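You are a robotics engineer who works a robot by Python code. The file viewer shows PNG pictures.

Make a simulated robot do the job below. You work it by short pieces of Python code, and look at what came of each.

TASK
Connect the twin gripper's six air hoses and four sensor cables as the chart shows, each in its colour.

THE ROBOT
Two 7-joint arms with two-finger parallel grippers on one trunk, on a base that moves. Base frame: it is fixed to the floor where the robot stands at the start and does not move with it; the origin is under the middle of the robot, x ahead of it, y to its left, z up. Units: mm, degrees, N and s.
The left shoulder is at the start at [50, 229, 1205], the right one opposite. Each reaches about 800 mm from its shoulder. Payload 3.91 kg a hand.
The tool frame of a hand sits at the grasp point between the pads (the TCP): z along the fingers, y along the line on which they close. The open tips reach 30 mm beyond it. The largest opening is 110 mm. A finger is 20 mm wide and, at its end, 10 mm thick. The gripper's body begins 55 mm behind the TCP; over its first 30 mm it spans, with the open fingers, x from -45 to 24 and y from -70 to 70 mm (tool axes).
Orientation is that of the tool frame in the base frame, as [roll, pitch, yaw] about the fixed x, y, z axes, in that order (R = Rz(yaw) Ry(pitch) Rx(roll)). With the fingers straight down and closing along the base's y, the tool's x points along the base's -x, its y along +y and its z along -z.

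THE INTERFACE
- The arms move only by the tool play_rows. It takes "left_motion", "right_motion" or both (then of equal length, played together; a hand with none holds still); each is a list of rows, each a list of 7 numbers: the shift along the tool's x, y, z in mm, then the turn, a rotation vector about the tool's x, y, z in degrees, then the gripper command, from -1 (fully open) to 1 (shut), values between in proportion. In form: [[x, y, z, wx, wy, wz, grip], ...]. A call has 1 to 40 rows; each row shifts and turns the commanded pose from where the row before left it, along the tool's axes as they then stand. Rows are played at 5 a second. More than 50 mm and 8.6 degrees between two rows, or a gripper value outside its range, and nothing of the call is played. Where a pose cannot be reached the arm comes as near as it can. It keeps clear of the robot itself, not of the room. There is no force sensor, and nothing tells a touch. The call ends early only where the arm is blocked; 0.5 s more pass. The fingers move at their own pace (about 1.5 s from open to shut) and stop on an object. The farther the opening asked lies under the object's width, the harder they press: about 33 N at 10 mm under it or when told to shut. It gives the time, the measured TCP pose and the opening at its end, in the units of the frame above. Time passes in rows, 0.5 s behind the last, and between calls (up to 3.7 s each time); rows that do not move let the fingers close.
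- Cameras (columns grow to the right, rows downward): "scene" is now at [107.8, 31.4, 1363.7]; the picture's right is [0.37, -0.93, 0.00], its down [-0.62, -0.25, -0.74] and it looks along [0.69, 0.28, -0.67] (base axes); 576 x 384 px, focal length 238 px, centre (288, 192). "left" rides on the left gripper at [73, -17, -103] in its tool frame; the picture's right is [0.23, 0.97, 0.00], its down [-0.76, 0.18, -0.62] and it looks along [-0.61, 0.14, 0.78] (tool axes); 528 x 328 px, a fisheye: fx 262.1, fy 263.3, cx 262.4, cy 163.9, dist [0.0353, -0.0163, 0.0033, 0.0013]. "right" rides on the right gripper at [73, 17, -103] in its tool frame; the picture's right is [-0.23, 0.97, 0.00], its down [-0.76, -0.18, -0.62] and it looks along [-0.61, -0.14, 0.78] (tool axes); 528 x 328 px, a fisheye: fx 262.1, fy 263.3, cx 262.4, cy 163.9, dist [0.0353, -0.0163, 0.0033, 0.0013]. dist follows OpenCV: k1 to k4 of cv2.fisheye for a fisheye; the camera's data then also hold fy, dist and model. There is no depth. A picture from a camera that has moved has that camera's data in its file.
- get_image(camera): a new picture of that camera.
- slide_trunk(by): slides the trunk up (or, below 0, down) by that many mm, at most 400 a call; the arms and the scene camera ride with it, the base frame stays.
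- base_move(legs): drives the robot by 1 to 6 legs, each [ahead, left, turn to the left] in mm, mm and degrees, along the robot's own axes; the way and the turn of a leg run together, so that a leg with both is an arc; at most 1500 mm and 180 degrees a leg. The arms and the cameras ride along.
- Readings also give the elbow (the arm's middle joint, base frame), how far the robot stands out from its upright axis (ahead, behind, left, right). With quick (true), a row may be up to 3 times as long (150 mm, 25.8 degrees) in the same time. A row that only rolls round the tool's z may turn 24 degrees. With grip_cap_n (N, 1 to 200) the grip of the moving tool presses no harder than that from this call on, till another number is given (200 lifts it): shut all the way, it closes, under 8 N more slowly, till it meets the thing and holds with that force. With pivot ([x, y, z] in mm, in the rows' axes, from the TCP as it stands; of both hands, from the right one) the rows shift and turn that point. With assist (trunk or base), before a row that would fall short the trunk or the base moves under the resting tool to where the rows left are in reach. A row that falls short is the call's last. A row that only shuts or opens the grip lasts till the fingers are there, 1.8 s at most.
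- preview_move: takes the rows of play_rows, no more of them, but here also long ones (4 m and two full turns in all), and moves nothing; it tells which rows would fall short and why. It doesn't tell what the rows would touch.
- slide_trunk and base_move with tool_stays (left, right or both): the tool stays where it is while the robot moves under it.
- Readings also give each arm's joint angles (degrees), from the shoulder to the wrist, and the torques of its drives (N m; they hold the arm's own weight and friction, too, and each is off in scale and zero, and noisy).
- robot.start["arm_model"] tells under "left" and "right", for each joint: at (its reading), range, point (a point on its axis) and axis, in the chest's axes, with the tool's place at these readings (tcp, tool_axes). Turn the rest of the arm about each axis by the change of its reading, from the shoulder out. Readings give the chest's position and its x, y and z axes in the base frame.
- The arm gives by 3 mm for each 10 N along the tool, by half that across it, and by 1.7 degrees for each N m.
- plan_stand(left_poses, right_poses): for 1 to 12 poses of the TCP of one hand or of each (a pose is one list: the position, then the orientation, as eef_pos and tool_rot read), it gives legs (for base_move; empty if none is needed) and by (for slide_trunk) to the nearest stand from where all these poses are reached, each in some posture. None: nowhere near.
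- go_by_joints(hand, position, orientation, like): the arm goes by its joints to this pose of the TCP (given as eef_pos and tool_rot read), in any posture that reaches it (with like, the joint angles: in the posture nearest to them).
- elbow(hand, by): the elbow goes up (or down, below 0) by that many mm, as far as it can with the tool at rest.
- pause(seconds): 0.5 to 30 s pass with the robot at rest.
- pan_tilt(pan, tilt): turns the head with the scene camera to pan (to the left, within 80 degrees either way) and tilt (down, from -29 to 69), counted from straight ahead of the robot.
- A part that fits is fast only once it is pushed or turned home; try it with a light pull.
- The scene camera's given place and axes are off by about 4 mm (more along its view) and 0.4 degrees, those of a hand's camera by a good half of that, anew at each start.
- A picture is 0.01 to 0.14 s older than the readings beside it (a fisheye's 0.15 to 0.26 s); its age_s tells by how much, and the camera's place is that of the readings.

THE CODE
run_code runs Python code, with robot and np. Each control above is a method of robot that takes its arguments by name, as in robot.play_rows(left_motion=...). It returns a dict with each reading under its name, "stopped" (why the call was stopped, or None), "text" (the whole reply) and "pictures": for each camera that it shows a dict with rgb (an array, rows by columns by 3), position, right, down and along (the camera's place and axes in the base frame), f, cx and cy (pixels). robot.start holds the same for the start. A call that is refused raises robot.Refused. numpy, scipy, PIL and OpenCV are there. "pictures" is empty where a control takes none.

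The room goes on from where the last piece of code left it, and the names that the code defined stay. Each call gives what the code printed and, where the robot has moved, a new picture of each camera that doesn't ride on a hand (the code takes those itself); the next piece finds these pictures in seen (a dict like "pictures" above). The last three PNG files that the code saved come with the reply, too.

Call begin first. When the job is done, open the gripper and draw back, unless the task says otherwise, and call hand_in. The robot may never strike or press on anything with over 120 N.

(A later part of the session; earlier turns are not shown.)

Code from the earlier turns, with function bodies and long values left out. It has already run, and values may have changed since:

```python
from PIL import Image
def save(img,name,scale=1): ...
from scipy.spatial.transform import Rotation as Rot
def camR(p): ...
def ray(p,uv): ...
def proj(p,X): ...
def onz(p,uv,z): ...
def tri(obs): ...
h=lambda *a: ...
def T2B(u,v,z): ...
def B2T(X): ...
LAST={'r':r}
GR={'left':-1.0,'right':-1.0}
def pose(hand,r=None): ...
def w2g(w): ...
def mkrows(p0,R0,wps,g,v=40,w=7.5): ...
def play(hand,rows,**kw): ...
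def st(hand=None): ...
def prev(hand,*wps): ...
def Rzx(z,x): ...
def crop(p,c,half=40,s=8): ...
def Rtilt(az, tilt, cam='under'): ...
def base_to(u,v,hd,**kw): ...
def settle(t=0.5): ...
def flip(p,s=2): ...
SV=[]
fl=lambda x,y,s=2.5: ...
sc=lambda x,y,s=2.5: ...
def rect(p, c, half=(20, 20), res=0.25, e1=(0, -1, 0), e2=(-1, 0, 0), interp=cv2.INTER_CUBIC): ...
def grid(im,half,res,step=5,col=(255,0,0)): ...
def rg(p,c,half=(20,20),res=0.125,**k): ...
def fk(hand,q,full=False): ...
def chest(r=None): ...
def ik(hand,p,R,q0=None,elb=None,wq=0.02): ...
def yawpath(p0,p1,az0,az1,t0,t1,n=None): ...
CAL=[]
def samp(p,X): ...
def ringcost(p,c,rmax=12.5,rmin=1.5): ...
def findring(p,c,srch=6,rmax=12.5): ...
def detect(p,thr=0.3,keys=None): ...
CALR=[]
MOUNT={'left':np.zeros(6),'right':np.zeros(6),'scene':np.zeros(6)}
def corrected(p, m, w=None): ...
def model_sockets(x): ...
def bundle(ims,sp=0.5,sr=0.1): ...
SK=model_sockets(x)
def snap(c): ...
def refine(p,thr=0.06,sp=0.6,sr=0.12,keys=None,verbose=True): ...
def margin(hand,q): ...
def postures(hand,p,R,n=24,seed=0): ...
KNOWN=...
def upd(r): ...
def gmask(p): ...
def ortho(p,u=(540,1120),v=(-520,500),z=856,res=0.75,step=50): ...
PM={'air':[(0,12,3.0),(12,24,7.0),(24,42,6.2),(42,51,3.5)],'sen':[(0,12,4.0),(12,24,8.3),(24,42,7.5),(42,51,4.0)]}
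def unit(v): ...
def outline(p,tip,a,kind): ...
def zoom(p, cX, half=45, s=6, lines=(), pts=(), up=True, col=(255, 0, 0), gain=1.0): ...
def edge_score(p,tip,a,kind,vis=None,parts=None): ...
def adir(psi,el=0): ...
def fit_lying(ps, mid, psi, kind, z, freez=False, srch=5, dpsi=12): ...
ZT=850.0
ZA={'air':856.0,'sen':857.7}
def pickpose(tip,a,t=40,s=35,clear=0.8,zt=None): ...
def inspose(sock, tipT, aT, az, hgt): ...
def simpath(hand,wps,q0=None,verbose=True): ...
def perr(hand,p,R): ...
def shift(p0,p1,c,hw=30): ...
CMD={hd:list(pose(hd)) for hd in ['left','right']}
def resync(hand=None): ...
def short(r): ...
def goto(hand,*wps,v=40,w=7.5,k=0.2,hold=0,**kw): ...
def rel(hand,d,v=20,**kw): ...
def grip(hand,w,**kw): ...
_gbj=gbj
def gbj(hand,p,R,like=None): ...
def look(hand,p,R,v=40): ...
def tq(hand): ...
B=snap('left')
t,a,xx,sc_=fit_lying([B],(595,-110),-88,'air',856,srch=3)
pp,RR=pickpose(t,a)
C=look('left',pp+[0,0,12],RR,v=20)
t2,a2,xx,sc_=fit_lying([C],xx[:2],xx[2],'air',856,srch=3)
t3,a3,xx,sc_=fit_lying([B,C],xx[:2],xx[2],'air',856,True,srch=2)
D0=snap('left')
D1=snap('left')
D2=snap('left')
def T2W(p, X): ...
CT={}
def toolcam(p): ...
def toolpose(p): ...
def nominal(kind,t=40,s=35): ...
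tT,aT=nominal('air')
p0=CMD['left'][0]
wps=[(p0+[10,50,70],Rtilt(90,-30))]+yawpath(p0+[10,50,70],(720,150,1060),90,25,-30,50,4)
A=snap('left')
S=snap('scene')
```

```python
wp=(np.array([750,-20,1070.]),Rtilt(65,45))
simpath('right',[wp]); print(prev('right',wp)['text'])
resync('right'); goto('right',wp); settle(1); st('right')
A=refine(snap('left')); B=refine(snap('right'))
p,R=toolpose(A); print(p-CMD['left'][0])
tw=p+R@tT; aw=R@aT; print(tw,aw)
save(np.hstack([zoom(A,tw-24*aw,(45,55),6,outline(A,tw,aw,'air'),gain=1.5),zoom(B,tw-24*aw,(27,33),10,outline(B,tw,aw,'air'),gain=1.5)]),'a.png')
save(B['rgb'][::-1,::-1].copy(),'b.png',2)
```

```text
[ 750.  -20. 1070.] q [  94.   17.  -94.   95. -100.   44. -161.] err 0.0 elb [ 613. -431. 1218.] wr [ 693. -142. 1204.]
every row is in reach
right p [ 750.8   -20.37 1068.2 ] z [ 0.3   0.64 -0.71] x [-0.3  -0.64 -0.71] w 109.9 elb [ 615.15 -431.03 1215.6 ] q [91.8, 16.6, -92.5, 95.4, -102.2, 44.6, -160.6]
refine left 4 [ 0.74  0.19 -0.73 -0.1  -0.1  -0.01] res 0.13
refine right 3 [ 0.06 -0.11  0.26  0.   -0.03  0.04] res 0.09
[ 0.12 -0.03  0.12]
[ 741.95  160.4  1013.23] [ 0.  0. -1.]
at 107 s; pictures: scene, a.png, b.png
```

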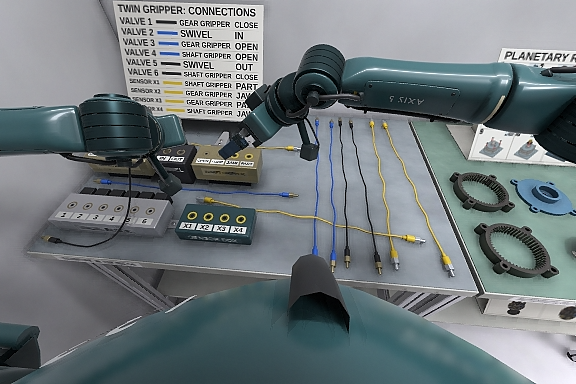

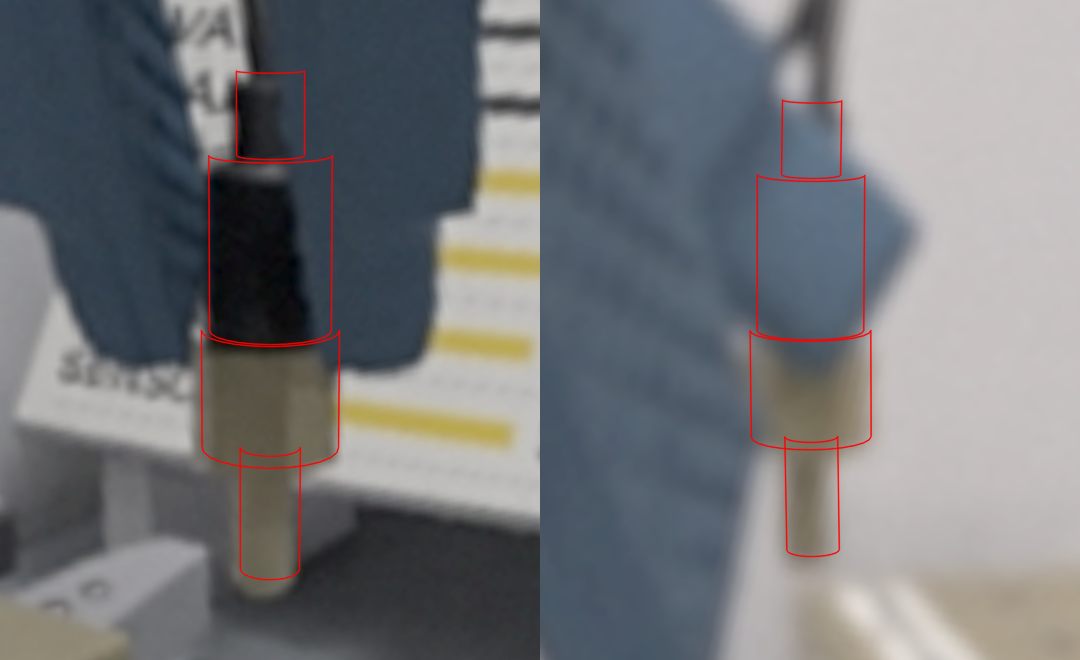

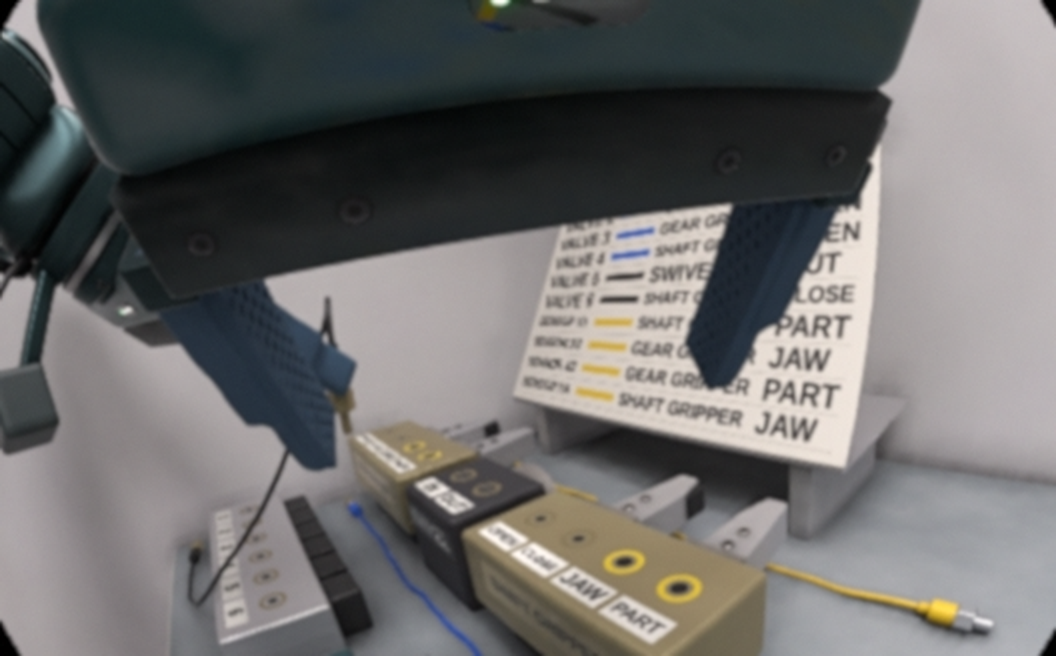

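```python
upT=np.array([aT[2],0,-aT[0]])   # across the plug, toward the wrist side
HELD={'left':dict(tip=tT+0.7*upT+np.array([0,0.3,0])+0.3*aT,a=aT,kind='air')}
def tipworld(hand,A):
    p,R=toolpose(A); H=HELD[hand]; return p+R@H['tip'],R@H['a']
def view(hand,key,extra=None,name='a.png',thr=0.08):
    A=refine(snap(hand),thr=thr); tw,aw=tipworld(hand,A); H=HELD[hand]
    print('tip-socket',tw-SK[key],'axis',aw,'true-cmd',toolpose(A)[0]-CMD[hand][0],list(A['det']))
    an=np.linspace(0,2*np.pi,25); circ=lambda q,r:proj(q,SK[key]+r*np.c_[np.cos(an),np.sin(an),0*an])
    ims=[zoom(A,SK[key]+[0,0,15],(75,60),5,outline(A,tw,aw,H['kind'])+[circ(A,10.5)],gain=1.4)]
    if extra:
        B=refine(snap(extra),thr=thr); d=np.linalg.norm(B['position']-tw); s=10 if d>250 else 6 if d>170 else 5
        ims.append(zoom(B,SK[key]+[0,0,15],(300//s,300//s),s,outline(B,tw,aw,H['kind'])+[circ(B,10.5)],gain=1.4)); LAST['B']=B
    save(np.hstack(ims),name); LAST['A']=A
    return tw-SK[key]
H=HELD['left']
ph,Rh=inspose(SK['GC'],H['tip'],H['a'],25,12)
wps=[(ph+[0,0,70],Rh),(ph,Rh)]
simpath('left',wps); print(prev('left',*wps)['text'])
goto('left',wps[0],v=30); goto('left',wps[1],v=15); settle(1)
e=view('left','GC','right')
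```

```text
[ 816.  369. 1060.] q [  96.   78. -101.   99. -133.   54. -118.] err 0.0 elb [ 398.  395. 1210.] wr [ 684.  307. 1182.]
[816. 369. 990.] q [  88.   76. -104.   96. -142.   46. -107.] err 0.0 elb [ 409.  392. 1197.] wr [ 684.  307. 1112.]
every row is in reach
refine left 3 [-1.11 -0.93 -0.81 -0.01  0.11 -0.05] res 0.26
tip-socket [-0.75 -0.88 11.53] axis [-0. -0. -1.] true-cmd [-0.22 -0.83 -0.12] ['GJ', 'GC', 'GO']
refine right 4 [ 0.05 -0.2   0.32 -0.   -0.04  0.06] res 0.1
at 112 s; pictures: scene, a.png
```

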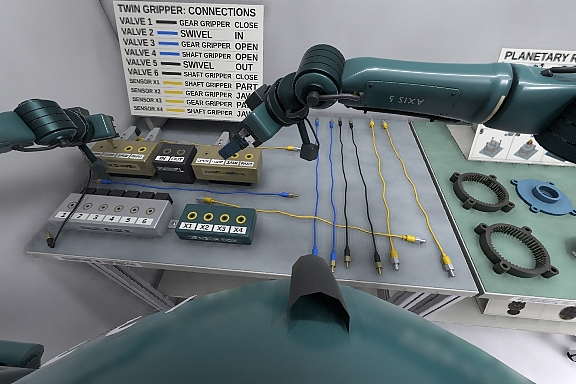

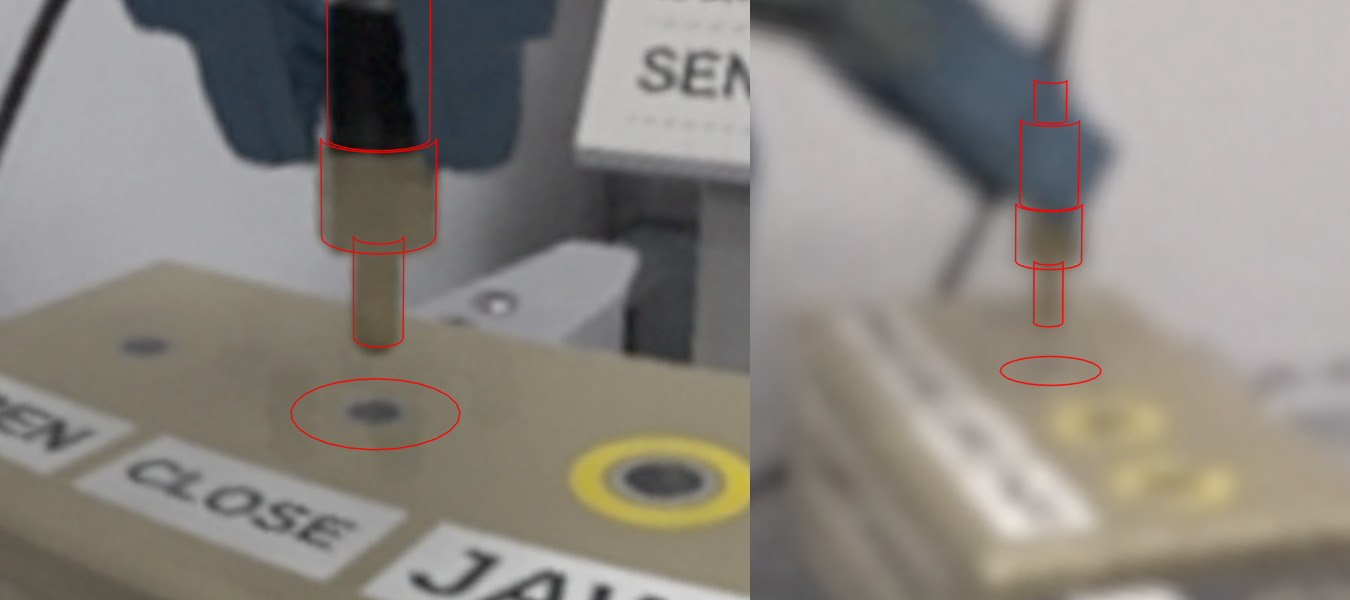

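```python
rel('left',[-e[0],-e[1],-8],v=4); settle(); print(tq('left'))
e=view('left','GC','right','a.png')
if np.hypot(e[0],e[1])<1.0:
    rel('left',[-e[0]*0.7,-e[1]*0.7,-e[2]-6],v=2.5); settle(); print(tq('left'))
    e=view('left','GC','right','b.png')
```

```text
[ 9.18  1.73  6.65 -0.54 -0.62 -0.39 -0.04]
refine left 3 [-0.4  -0.25  0.61  0.07 -0.03  0.02] res 0.06
tip-socket [0.42 0.25 4.03] axis [-0.  0. -1.] true-cmd [ 0.07 -0.65  0.31] ['GP', 'GJ', 'GO']
refine right 4 [ 0.06 -0.15  0.3  -0.01 -0.04  0.06] res 0.09
[ 7.55  2.11  4.94 -0.66 -0.24 -0.11 -0.06]
refine left 2 [ 0.04 -0.77  0.6   0.01 -0.05 -0.07] res 0.05
tip-socket [ 0.98  0.1  -4.56] axis [ 0. -0. -1.] true-cmd [ 0.69 -0.5   1.68] ['GP', 'GJ']
refine right 4 [ 0.05  0.07  0.16 -0.07 -0.1   0.06] res 0.08
at 115 s; pictures: scene, a.png, b.png
```

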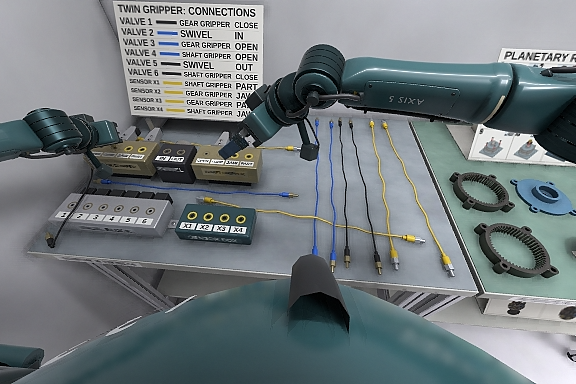

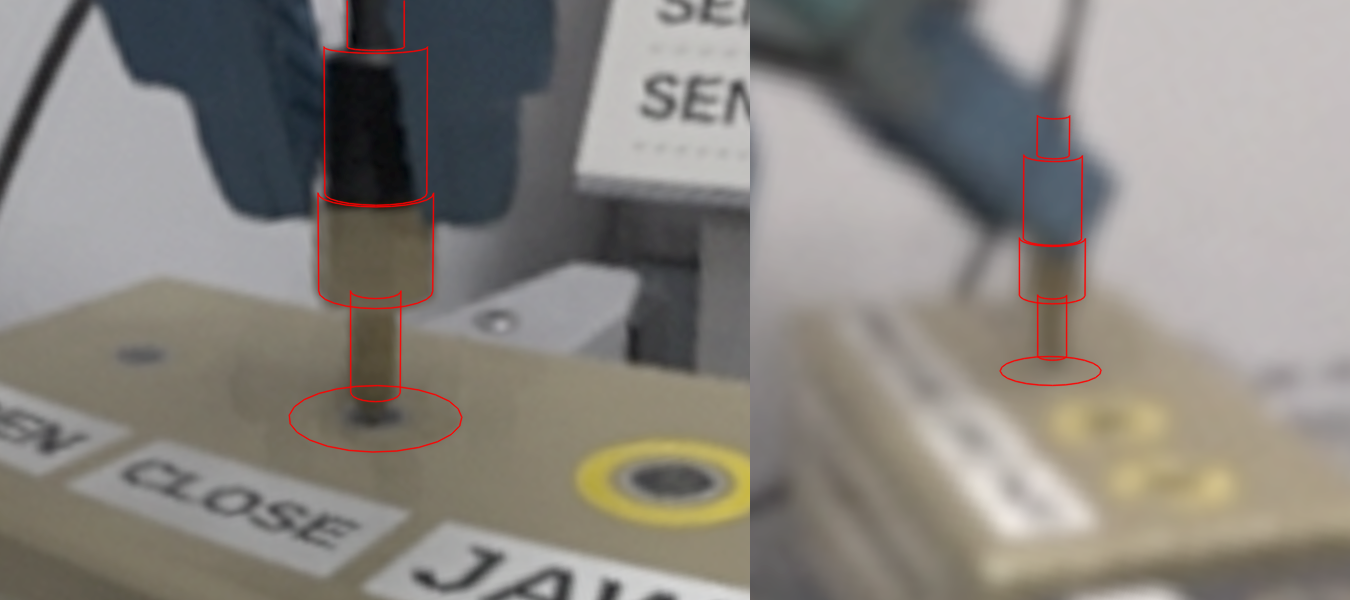

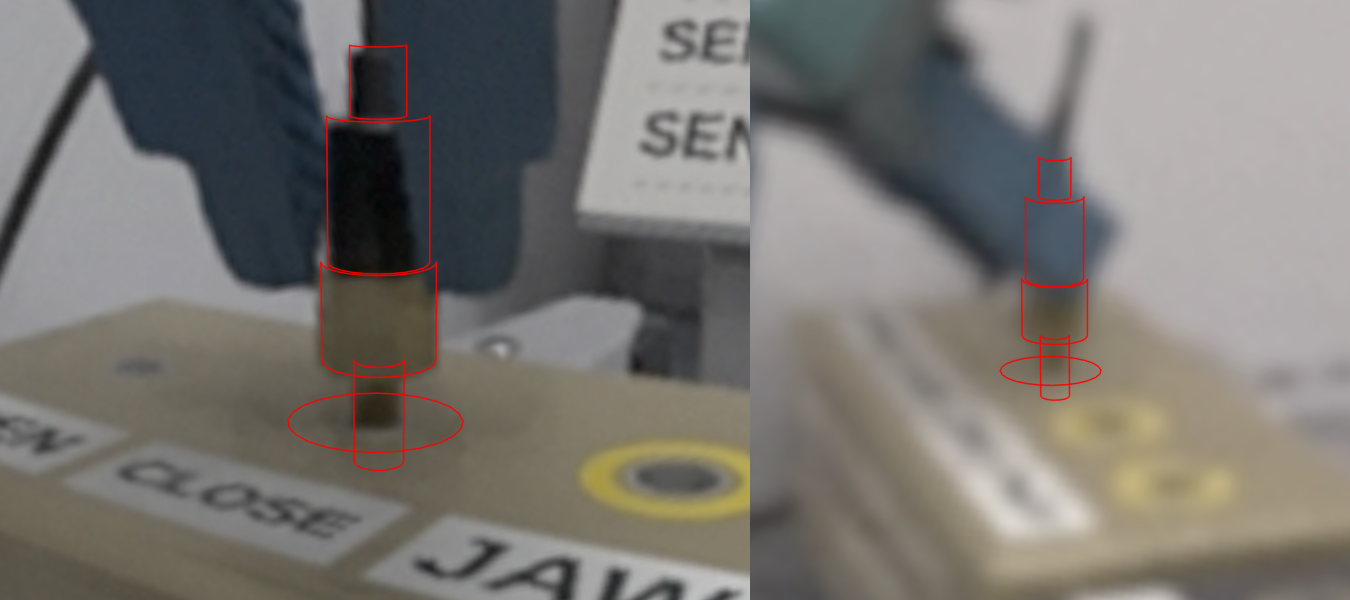

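```python
def jac(hand):
    q=np.array(LAST['r'][hand+'_joint angles'],float); cp,cR=chest(); J=[]
    X=np.array([10,0,40.]); p0,R0=fk(hand,q)
    for i in range(7):
        d=q.copy(); d[i]+=0.1; p1,R1=fk(hand,d); J.append(cR@((p1+R1@X)-(p0+R0@X))/np.radians(0.1)/1000)
    return np.array(J)
def force(hand,t0):
    J=jac(hand); W=np.array([1,1,1,1,3,3,3.])
    return -np.linalg.lstsq(J*W[:,None],(tq(hand)-t0)*W,rcond=None)[0]   # force on the tool
t0=np.array([9.18,1.73,6.65,-0.54,-0.62,-0.39,-0.04]); print(force('left',t0))
for i,dz in enumerate([4,4,3]):
    rel('left',[-0.2,0,-dz],v=2); settle(); print('F',force('left',t0),LAST['r']['left_width'])
    e=view('left','GC',None,'abc'[i]+'.png')
```

```text
[ 0.77 -0.38  3.01]
F [1.79 1.17 6.45] 10.5
refine left 2 [-0.75 -0.08 -0.48  0.04  0.07 -0.01] res 0.08
tip-socket [ 0.64  0.04 -5.49] axis [ 0.01  0.   -1.  ] true-cmd [ 0.23 -0.86  4.53] ['GP', 'GJ']
F [2.04 1.55 9.02] 10.5
refine left 2 [-0.25 -0.75  0.2   0.01 -0.01 -0.06] res 0.05
tip-socket [ 0.46 -0.12 -6.47] axis [ 0.02  0.01 -1.  ] true-cmd [-0.01 -1.15  7.4 ] ['GP', 'GJ']
F [ 1.36  1.85 11.92] 10.5
refine: too few ['GP']
tip-socket [ 0.45  0.23 -8.43] axis [ 0.02  0.01 -1.  ] true-cmd [ 0.12 -0.97  8.37] ['GP']
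at 119 s; pictures: scene, a.png, b.png, c.png
```

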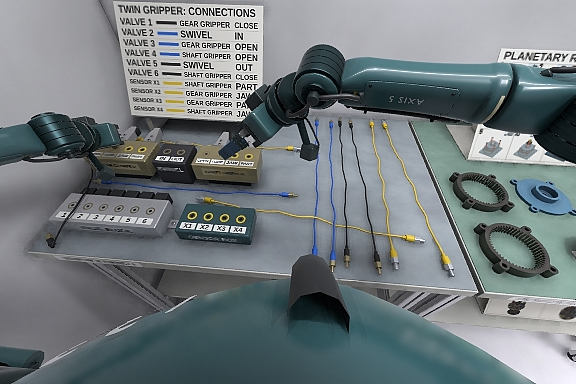

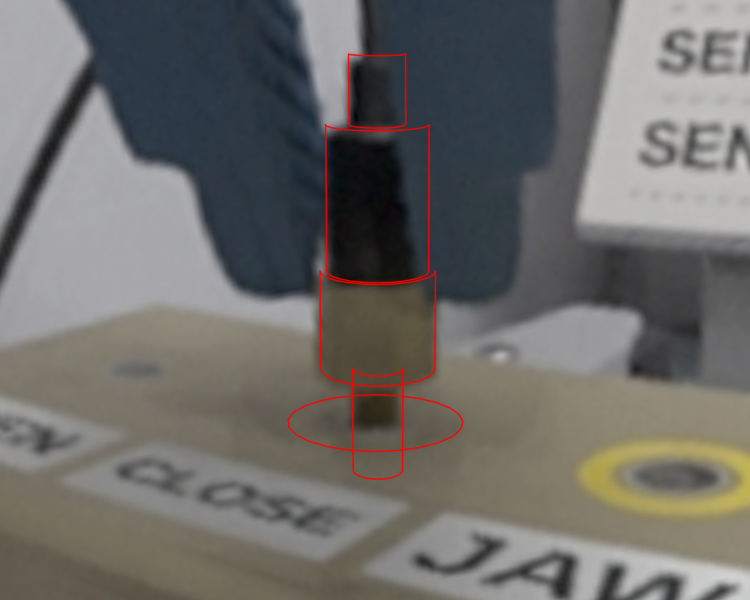

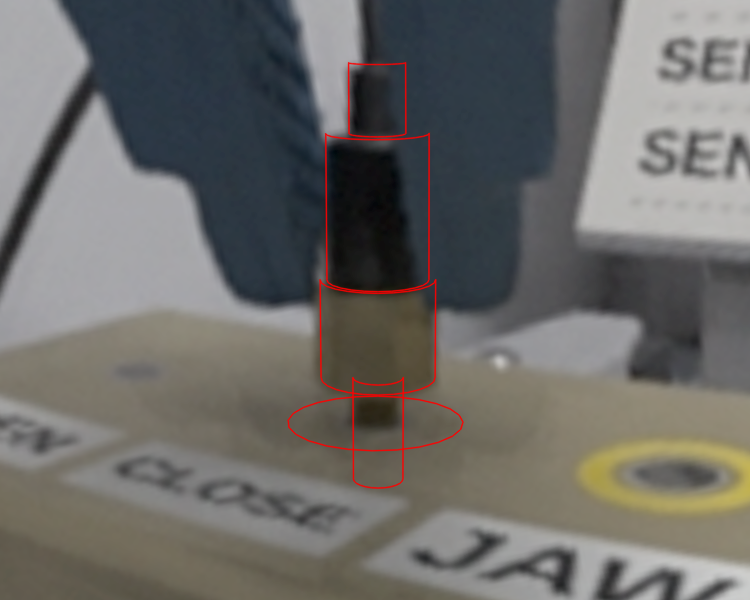

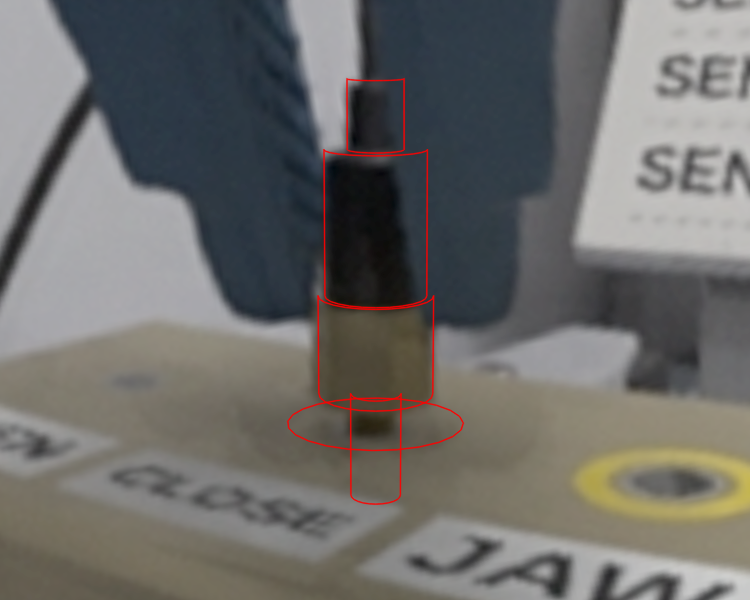

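```python
ims=[]
for i,dz in enumerate([3,3,3]):
    rel('left',[0,0,-dz],v=2); settle(); print('F',force('left',t0),LAST['r']['left_width'])
    e=view('left','GC',None,'a.png',thr=0.15); ims.append(np.array(Image.open('a.png'))[100:,170:580])
    if force('left',t0)[2]>24: break
save(np.hstack(ims),'a.png')
```

```text
F [-0.34  0.19 11.31] 10.5
refine left 3 [-0.44 -0.28 -0.34  0.04  0.04 -0.02] res 0.06
tip-socket [  0.38  -0.33 -11.05] axis [ 0.01  0.01 -1.  ] true-cmd [ 0.2  -1.37  8.86] ['GP', 'GJ', 'GO']
F [-0.97  0.64 16.87] 10.5
refine left 3 [-0.15 -0.02 -0.14  0.03  0.02  0.03] res 0.08
tip-socket [  0.47  -0.32 -11.16] axis [ 0.02  0.01 -1.  ] true-cmd [-0.11 -1.53 11.52] ['GP', 'GJ', 'GO']
F [-1.36  0.62 18.82] 10.8
refine left 2 [ 0.09 -0.12 -0.63  0.02  0.05 -0.03] res 0.04
tip-socket [  0.61  -0.23 -11.63] axis [ 0.03  0.01 -1.  ] true-cmd [-0.14 -1.46 13.97] ['GP', 'GJ']
at 122 s; pictures: scene, a.png
```

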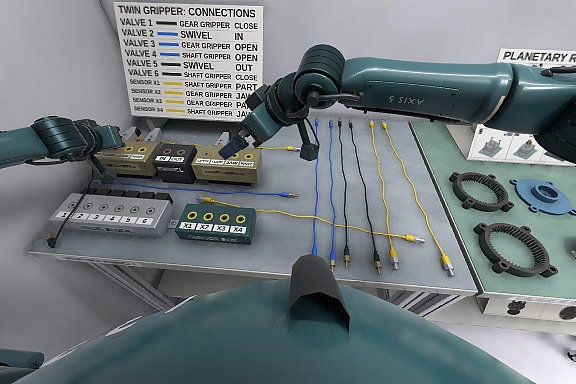

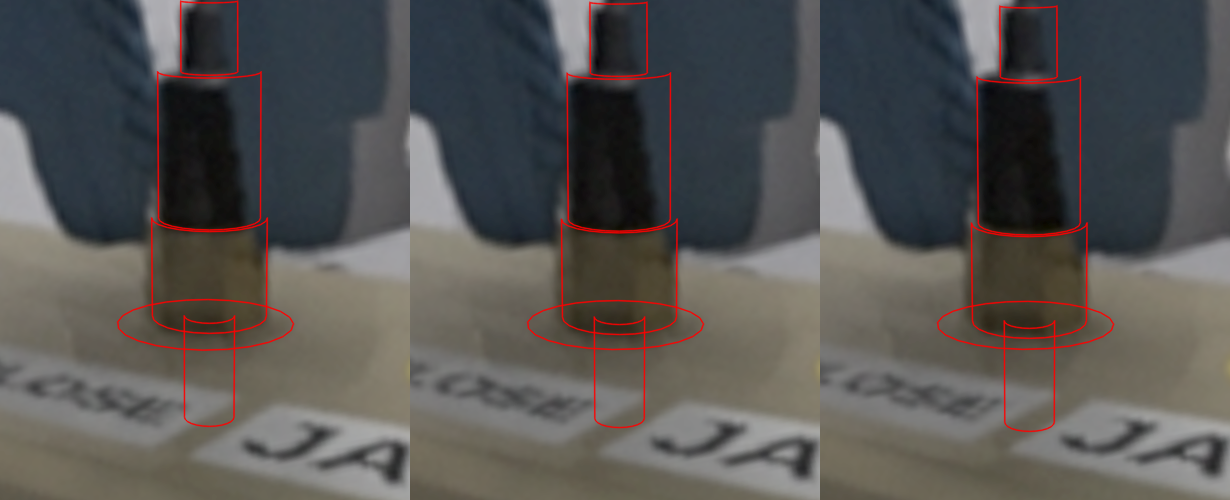

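```python
ims=[]
for i,dz in enumerate([13,4,3]):
    rel('left',[0,0,dz],v=4); settle(); print('F',force('left',t0),LAST['r']['left_width'])
    e=view('left','GC',None,'a.png',thr=0.15); ims.append(np.array(Image.open('a.png'))[100:,170:580])
    if e[2]>-9: break
save(np.hstack(ims),'a.png')
```

```text
F [2.53 1.12 2.31] 10.8
refine left 2 [ 0.08 -0.59  0.68  0.02 -0.06 -0.06] res 0.05
tip-socket [ -0.26  -0.44 -11.7 ] axis [ 0.01  0.   -1.  ] true-cmd [-0.1  -1.21  1.43] ['GP', 'GJ']
F [ 0.71 -0.61 -7.68] 10.8
refine left 3 [-0.69 -0.37 -0.1   0.    0.03 -0.04] res 0.14
tip-socket [ -0.43  -0.58 -11.72] axis [-0.01 -0.   -1.  ] true-cmd [ 0.46 -1.11 -2.21] ['GP', 'GJ', 'GO']
F [  2.77  -1.08 -12.65] 10.8
refine left 3 [ 0.14 -0.53  0.19  0.02 -0.02 -0.06] res 0.02
tip-socket [ -0.52  -0.56 -10.59] axis [-0.01 -0.01 -1.  ] true-cmd [ 0.42 -0.89 -4.02] ['GP', 'GJ', 'GO']
at 126 s; pictures: scene, a.png
```

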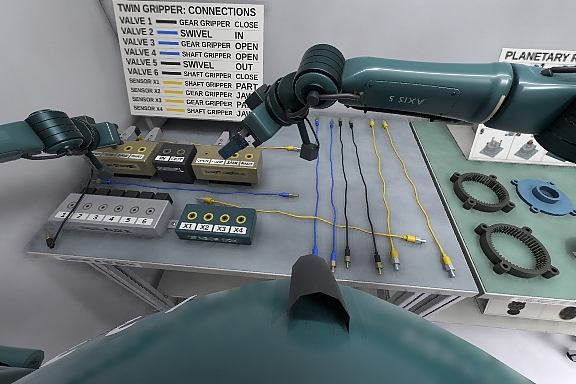

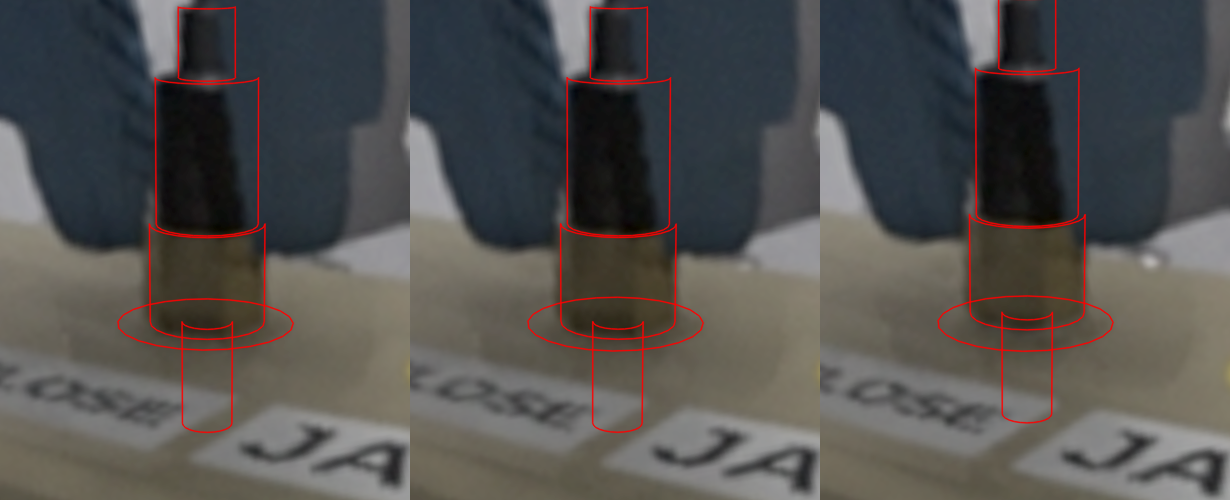

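```python
rel('left',[0,0,-20],v=4); settle(); print('F',force('left',t0)); e=view('left','GC',None,'a.png',thr=0.15)
rel('left',[0,0,13],v=5); settle(); print('F',force('left',t0))
print(grip('left',24))
p,R=CMD['left']; rel('left',-R[:,2]*30,v=10); settle()
A=refine(snap('left'),thr=0.1)
def seated(A,key,kind,s=5,half=(45,50)):
    return zoom(A,SK[key]+[0,0,15],half,s,outline(A,SK[key]-[0,0,12],np.array([0,0,-1.]),kind),gain=1.4)
save(seated(A,'GC','air',6),'a.png')
rel('left',-R[:,2]*50+np.array([0,0,40]),v=25); 
T=look('left',(670,340,1060),Rtilt(10,5)); save(T['rgb'][::-1,::-1].copy(),'b.png',2.5)
```

```text
F [-1.11 -0.81 13.45]
refine left 2 [-0.5   0.24  0.24 -0.   -0.01  0.04] res 0.07
tip-socket [  1.37   0.25 -11.65] axis [ 0.03  0.01 -1.  ] true-cmd [ 0.53 -0.9  13.92] ['GP', 'GJ']
F [ 1.57 -0.47  2.3 ]
23.6
refine left 3 [ 0.04 -0.59  0.49 -0.06 -0.05 -0.05] res 0.1
at 135 s; pictures: scene, a.png, b.png
```

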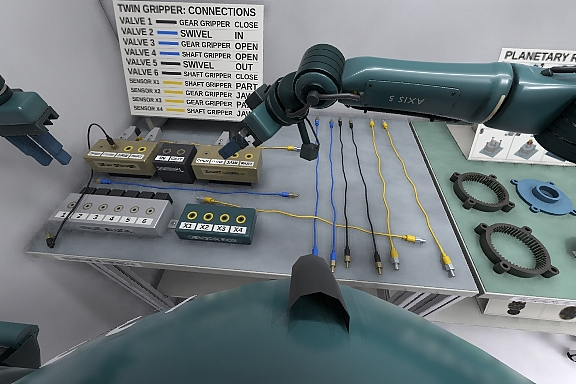

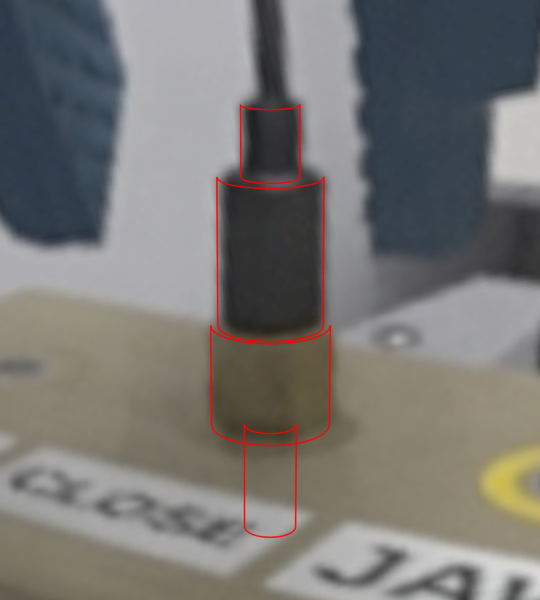

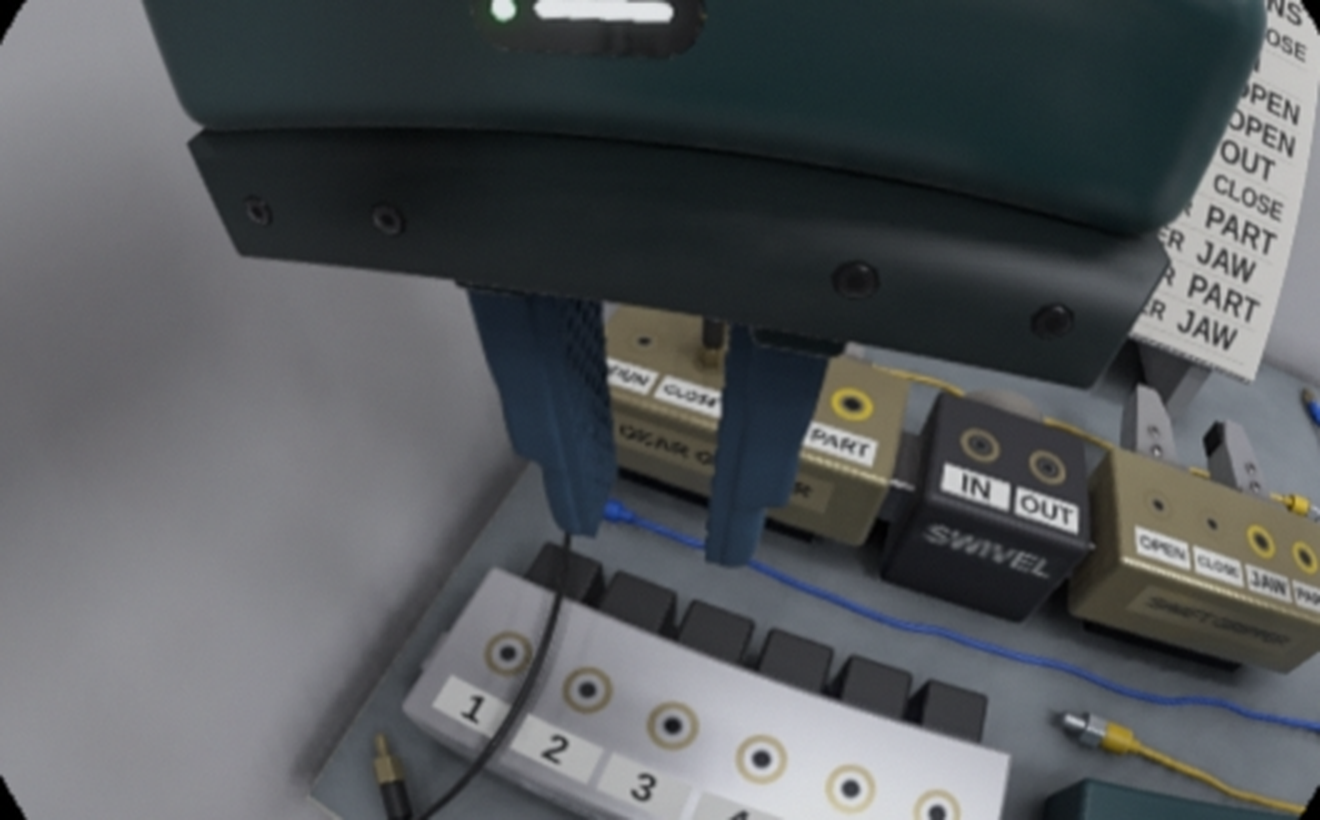

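```python
goto('right',(np.array([700,-250,1130.]),Rtilt(20,15)))
GR['left']=w2g(70)
T=refine(look('left',(585,370,1010),Rtilt(10,-10))); st('left')
save(T['rgb'][::-1,::-1].copy(),'b.png',2); save(ortho(T,(500,680),(300,500),res=0.25,step=20),'a.png')
```

```text
refine left 7 [-0.19 -0.31 -0.03 -0.07 -0.   -0.06] res 0.08
left p [ 584.56  371.44 1012.2 ] z [-0.17 -0.04 -0.98] x [-0.97 -0.18  0.18] w 70.2 elb [ 322.09  408.97 1203.8 ] q [89.8, 93.0, -90.7, 102.5, -86.5, 98.7, -159.7]
at 138 s; pictures: scene, b.png, a.png
```

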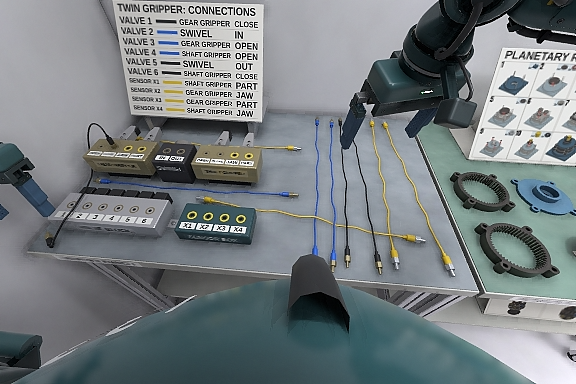

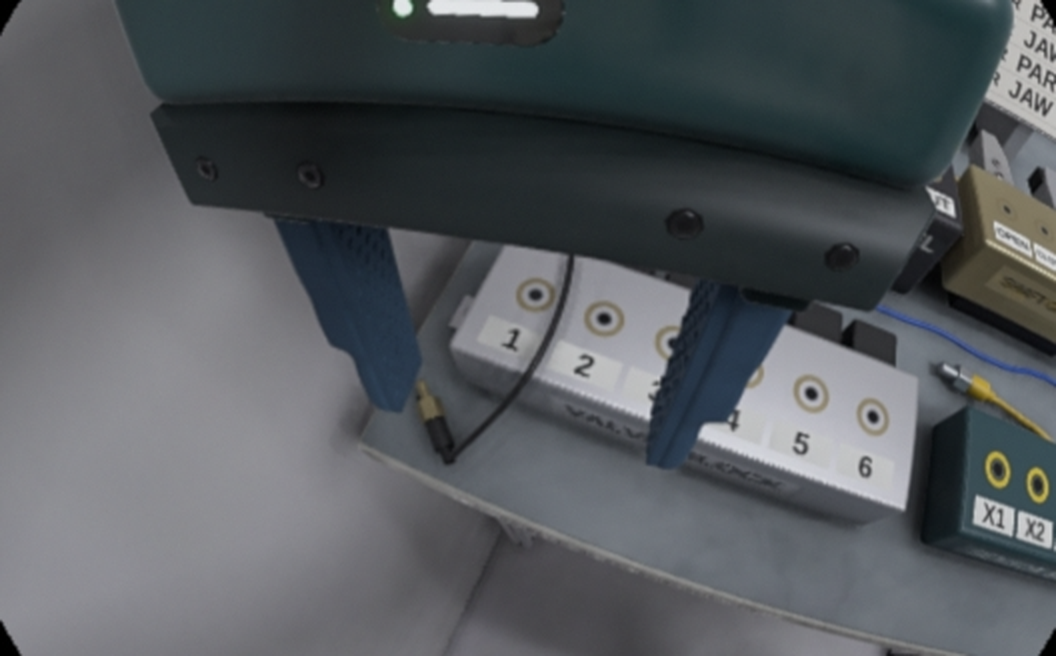

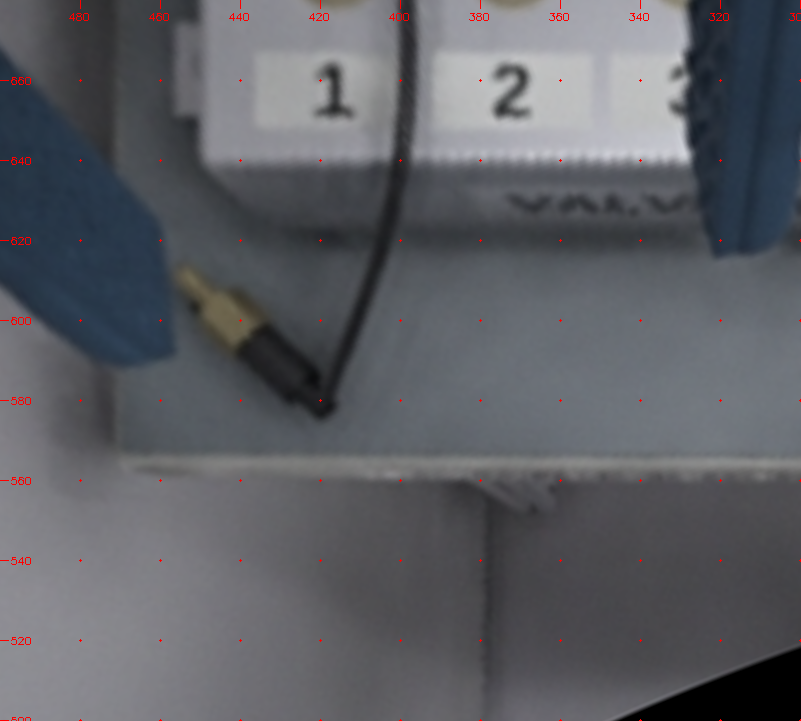

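```python
wp=(np.array([640,150,1030.]),Rtilt(70,50))
simpath('left',[wp]); print(prev('left',wp)['text'])
wr=(np.array([690,10,1040.]),Rtilt(70,45))
simpath('right',[wr]); print(prev('right',wr)['text'])
goto('left',(np.array([560,330,1120.]),Rtilt(20,10)))
B=refine(look('right',*wr)); st('right')
save(B['rgb'][::-1,::-1].copy(),'a.png',2)
save(zoom(B,np.array([700,400,920.]),(110,70),6,gain=1.3),'b.png')
```

```text
[ 640.  150. 1030.] q [ 107.   41. -120.  130. -112.  114.  -25.] err 0.0 elb [ 550.  289. 1265.] wr [ 590.   13. 1152.]
every row is in reach
[ 690.   10. 1040.] q [  90.   14.  -95.  102. -110.   43. -153.] err 0.0 elb [ 616. -414. 1202.] wr [ 644. -116. 1174.]
every row is in reach
refine right 3 [-0.37 -0.69  0.55 -0.01 -0.04  0.02] res 0.09
right p [ 688.43    9.18 1036.8 ] z [ 0.24  0.66 -0.71] x [-0.25 -0.67 -0.7 ] w 109.9 elb [ 616.38 -413.1  1197.1 ] q [90.0, 13.4, -95.5, 102.7, -111.1, 43.4, -151.3]
at 142 s; pictures: scene, a.png, b.png
```

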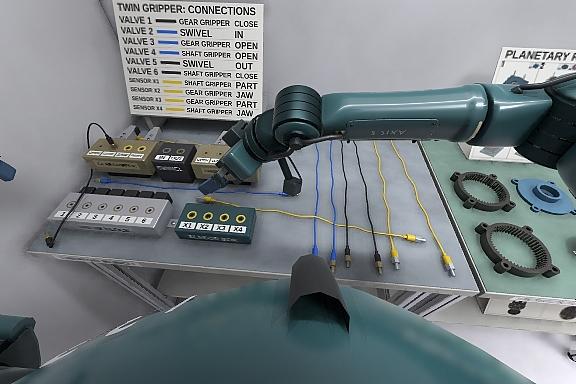

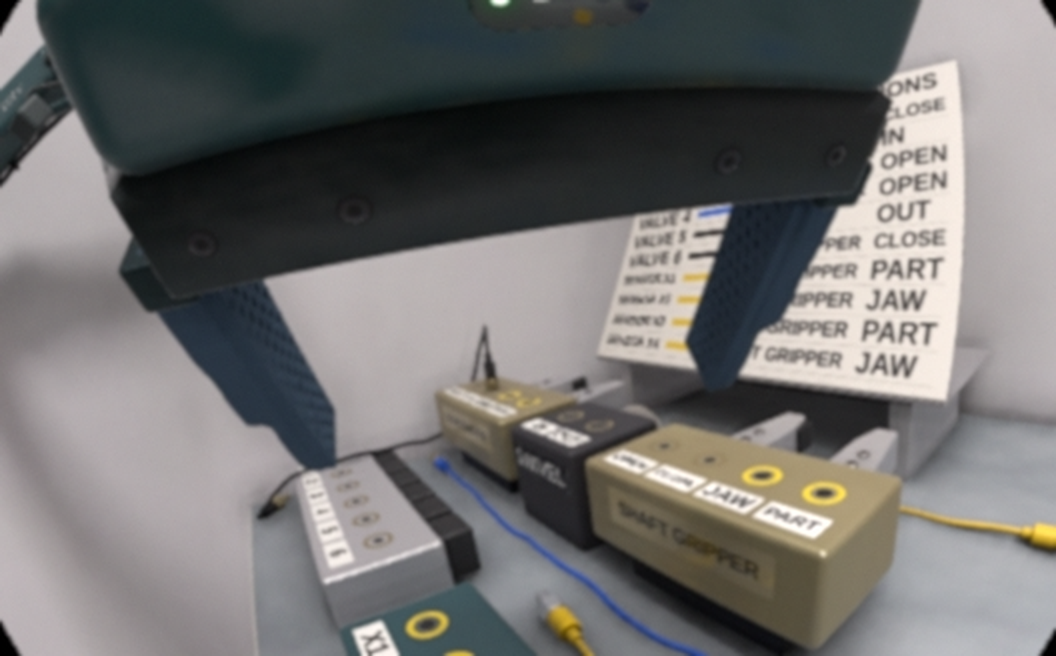

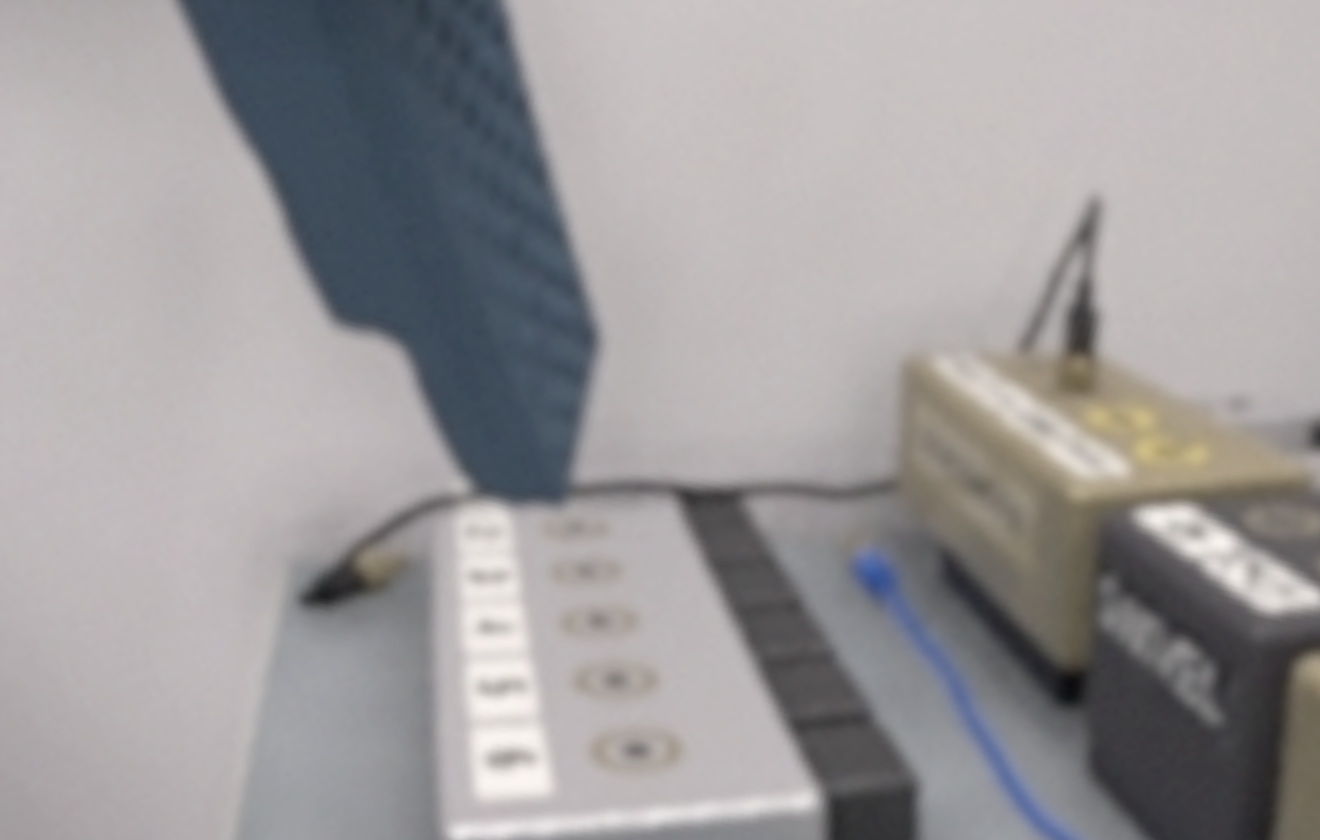

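```python
f2=lambda x,y:fl(x,y,2)
def curve3d(pa,uva,pb,uvb):
    uvb=np.array(uvb,float); dens=np.concatenate([np.linspace(uvb[i],uvb[i+1],30) for i in range(len(uvb)-1)])
    out=[]
    for q in uva:
        o,d=ray(pa,q); ts=np.arange(80,700,0.25); X=o+ts[:,None]*d; U=proj(pb,X)
        D=np.linalg.norm(U[:,None]-dens[None],axis=-1).min(1); i=np.argmin(D); out.append(np.r_[X[i],D[i]])
    return np.array(out)
# polyline in the right picture, read from the zoomed view
def unzoom(p,cX,half,s,pts,up=True):
    c=proj(p,np.asarray(cX,float)); ud=np.array([0,0,1.]) if up is True else np.asarray(up,float)
    d=proj(p,np.asarray(cX,float)+ud)-c; d/=np.linalg.norm(d)
    hx,hy=(half,half) if np.isscalar(half) else half
    A=np.array([[-d[1],d[0]],[-d[0],-d[1]]])*s
    return (np.array(pts,float)-np.array([hx*s,hy*s]))@np.linalg.inv(A).T+c
ub=unzoom(B,[700,400,920.],(110,70),6,[(308,600),(340,567),(380,532),(420,509),(470,497),(570,489),(650,487),(760,489),(830,492),(895,485)])
print(curve3d(T,[f2(452,457),f2(476,433),f2(505,405),f2(532,369),f2(553,327),f2(566,285),f2(571,258)],B,ub))
print(fit_lying([T],(594,438),44,'air',856,srch=3)[2])
```

```text
[[580.14 418.04 856.69   0.08]
 [593.84 407.98 872.27   0.11]
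 [608.81 397.22 887.26   0.05]
 [627.41 390.5  897.26   0.13]
 [650.93 389.1  900.11   0.16]
 [676.27 391.98 900.12   0.09]
 [694.23 395.92 898.8    0.07]]
[594.72 436.23  46.2  857.52]
at 142 s; pictures: none, as the robot has not moved
```

```python
goto('right',(np.array([690,-40,1050.]),Rtilt(70,45)))
R=Rtilt(8,0); ph=np.array([637,389.5,895.8+31])
wps=[(ph+[0,0,60],R),(ph,R)]
simpath('left',wps); print(prev('left',*wps)['text'])
GR['left']=w2g(24)
A=refine(look('left',ph+[0,0,25],R,v=25)); d=toolpose(A)[0]-CMD['left'][0]; print(d)
t0=tq('left')
goto('left',(ph-d,R),v=8,k=0); settle(); print(force('left',t0))
print(grip('left',0)); A=snap('left')
save(A['rgb'][::-1,::-1].copy(),'a.png',2)
rel('left',[0,-5,35],v=10); settle(); print(LAST['r']['left_width'])
A=snap('left'); save(A['rgb'][::-1,::-1].copy(),'b.png',2)
```

```text
[637. 390. 987.] q [  87.   89.  -91.   96.  -91.   86. -165.] err 0.0 elb [ 338.  407. 1201.] wr [ 637.  389. 1177.]
[637. 390. 927.] q [  81.   87.  -96.   94.  -92.   75. -165.] err 0.0 elb [ 347.  406. 1195.] wr [ 637.  389. 1117.]
every row is in reach
refine left 4 [-0.04 -0.35 -0.53 -0.01  0.04  0.03] res 0.05
[ 0.44 -0.98 -0.86]
[ 0.22 -0.32  0.3 ]
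2.6
2.6
at 150 s; pictures: scene, a.png, b.png
```

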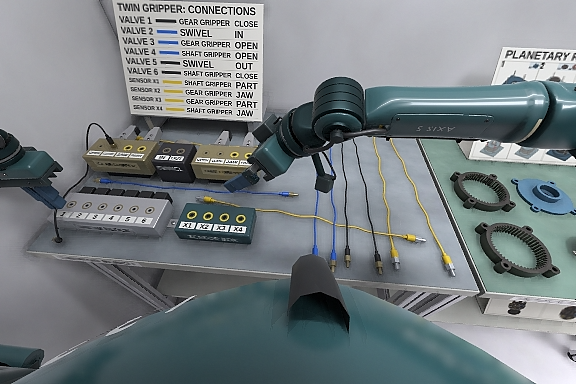

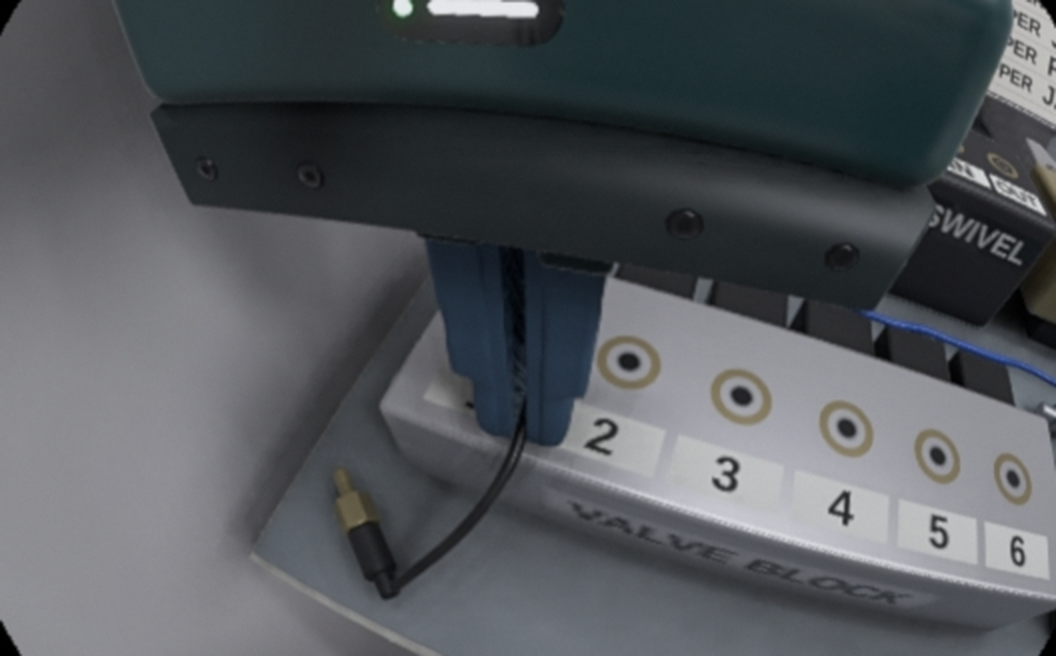

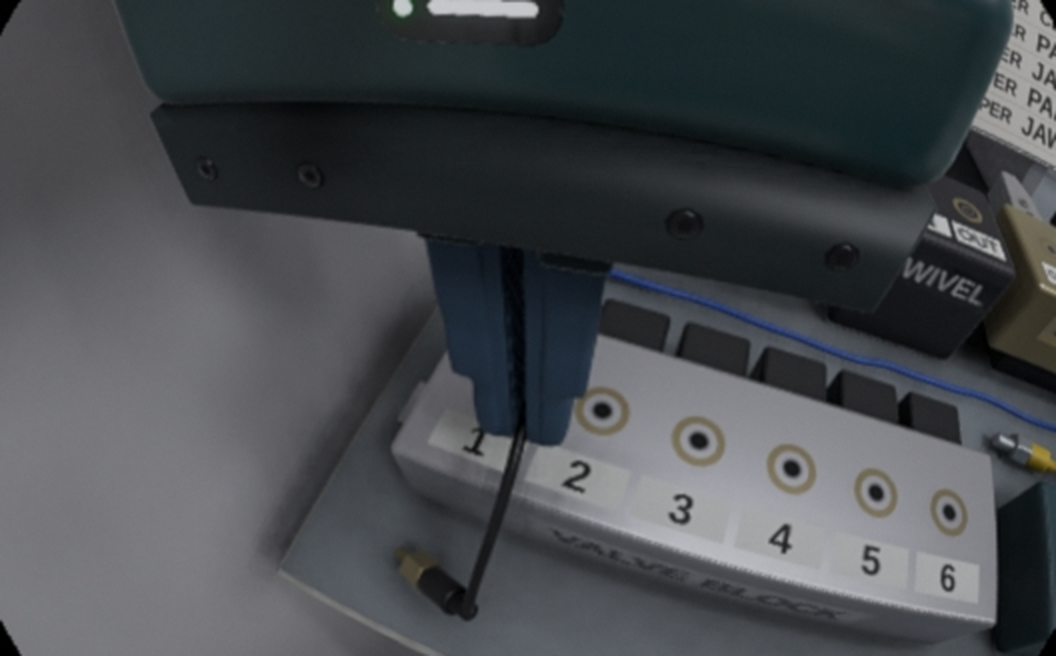

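```python
rel('left',[10,-25,60],v=12); rel('left',[25,-50,45],v=12); settle(1.5); print(LAST['r']['left_width'],CMD['left'][0])
A=snap('left'); B=snap('right')
save(A['rgb'][::-1,::-1].copy(),'a.png',2)
save(zoom(B,CMD['left'][0]+[0,0,-80],(110,80),5,gain=1.3),'b.png')
```

```text
2.7 [ 671.56  310.48 1067.66]
at 156 s; pictures: scene, a.png, b.png
```

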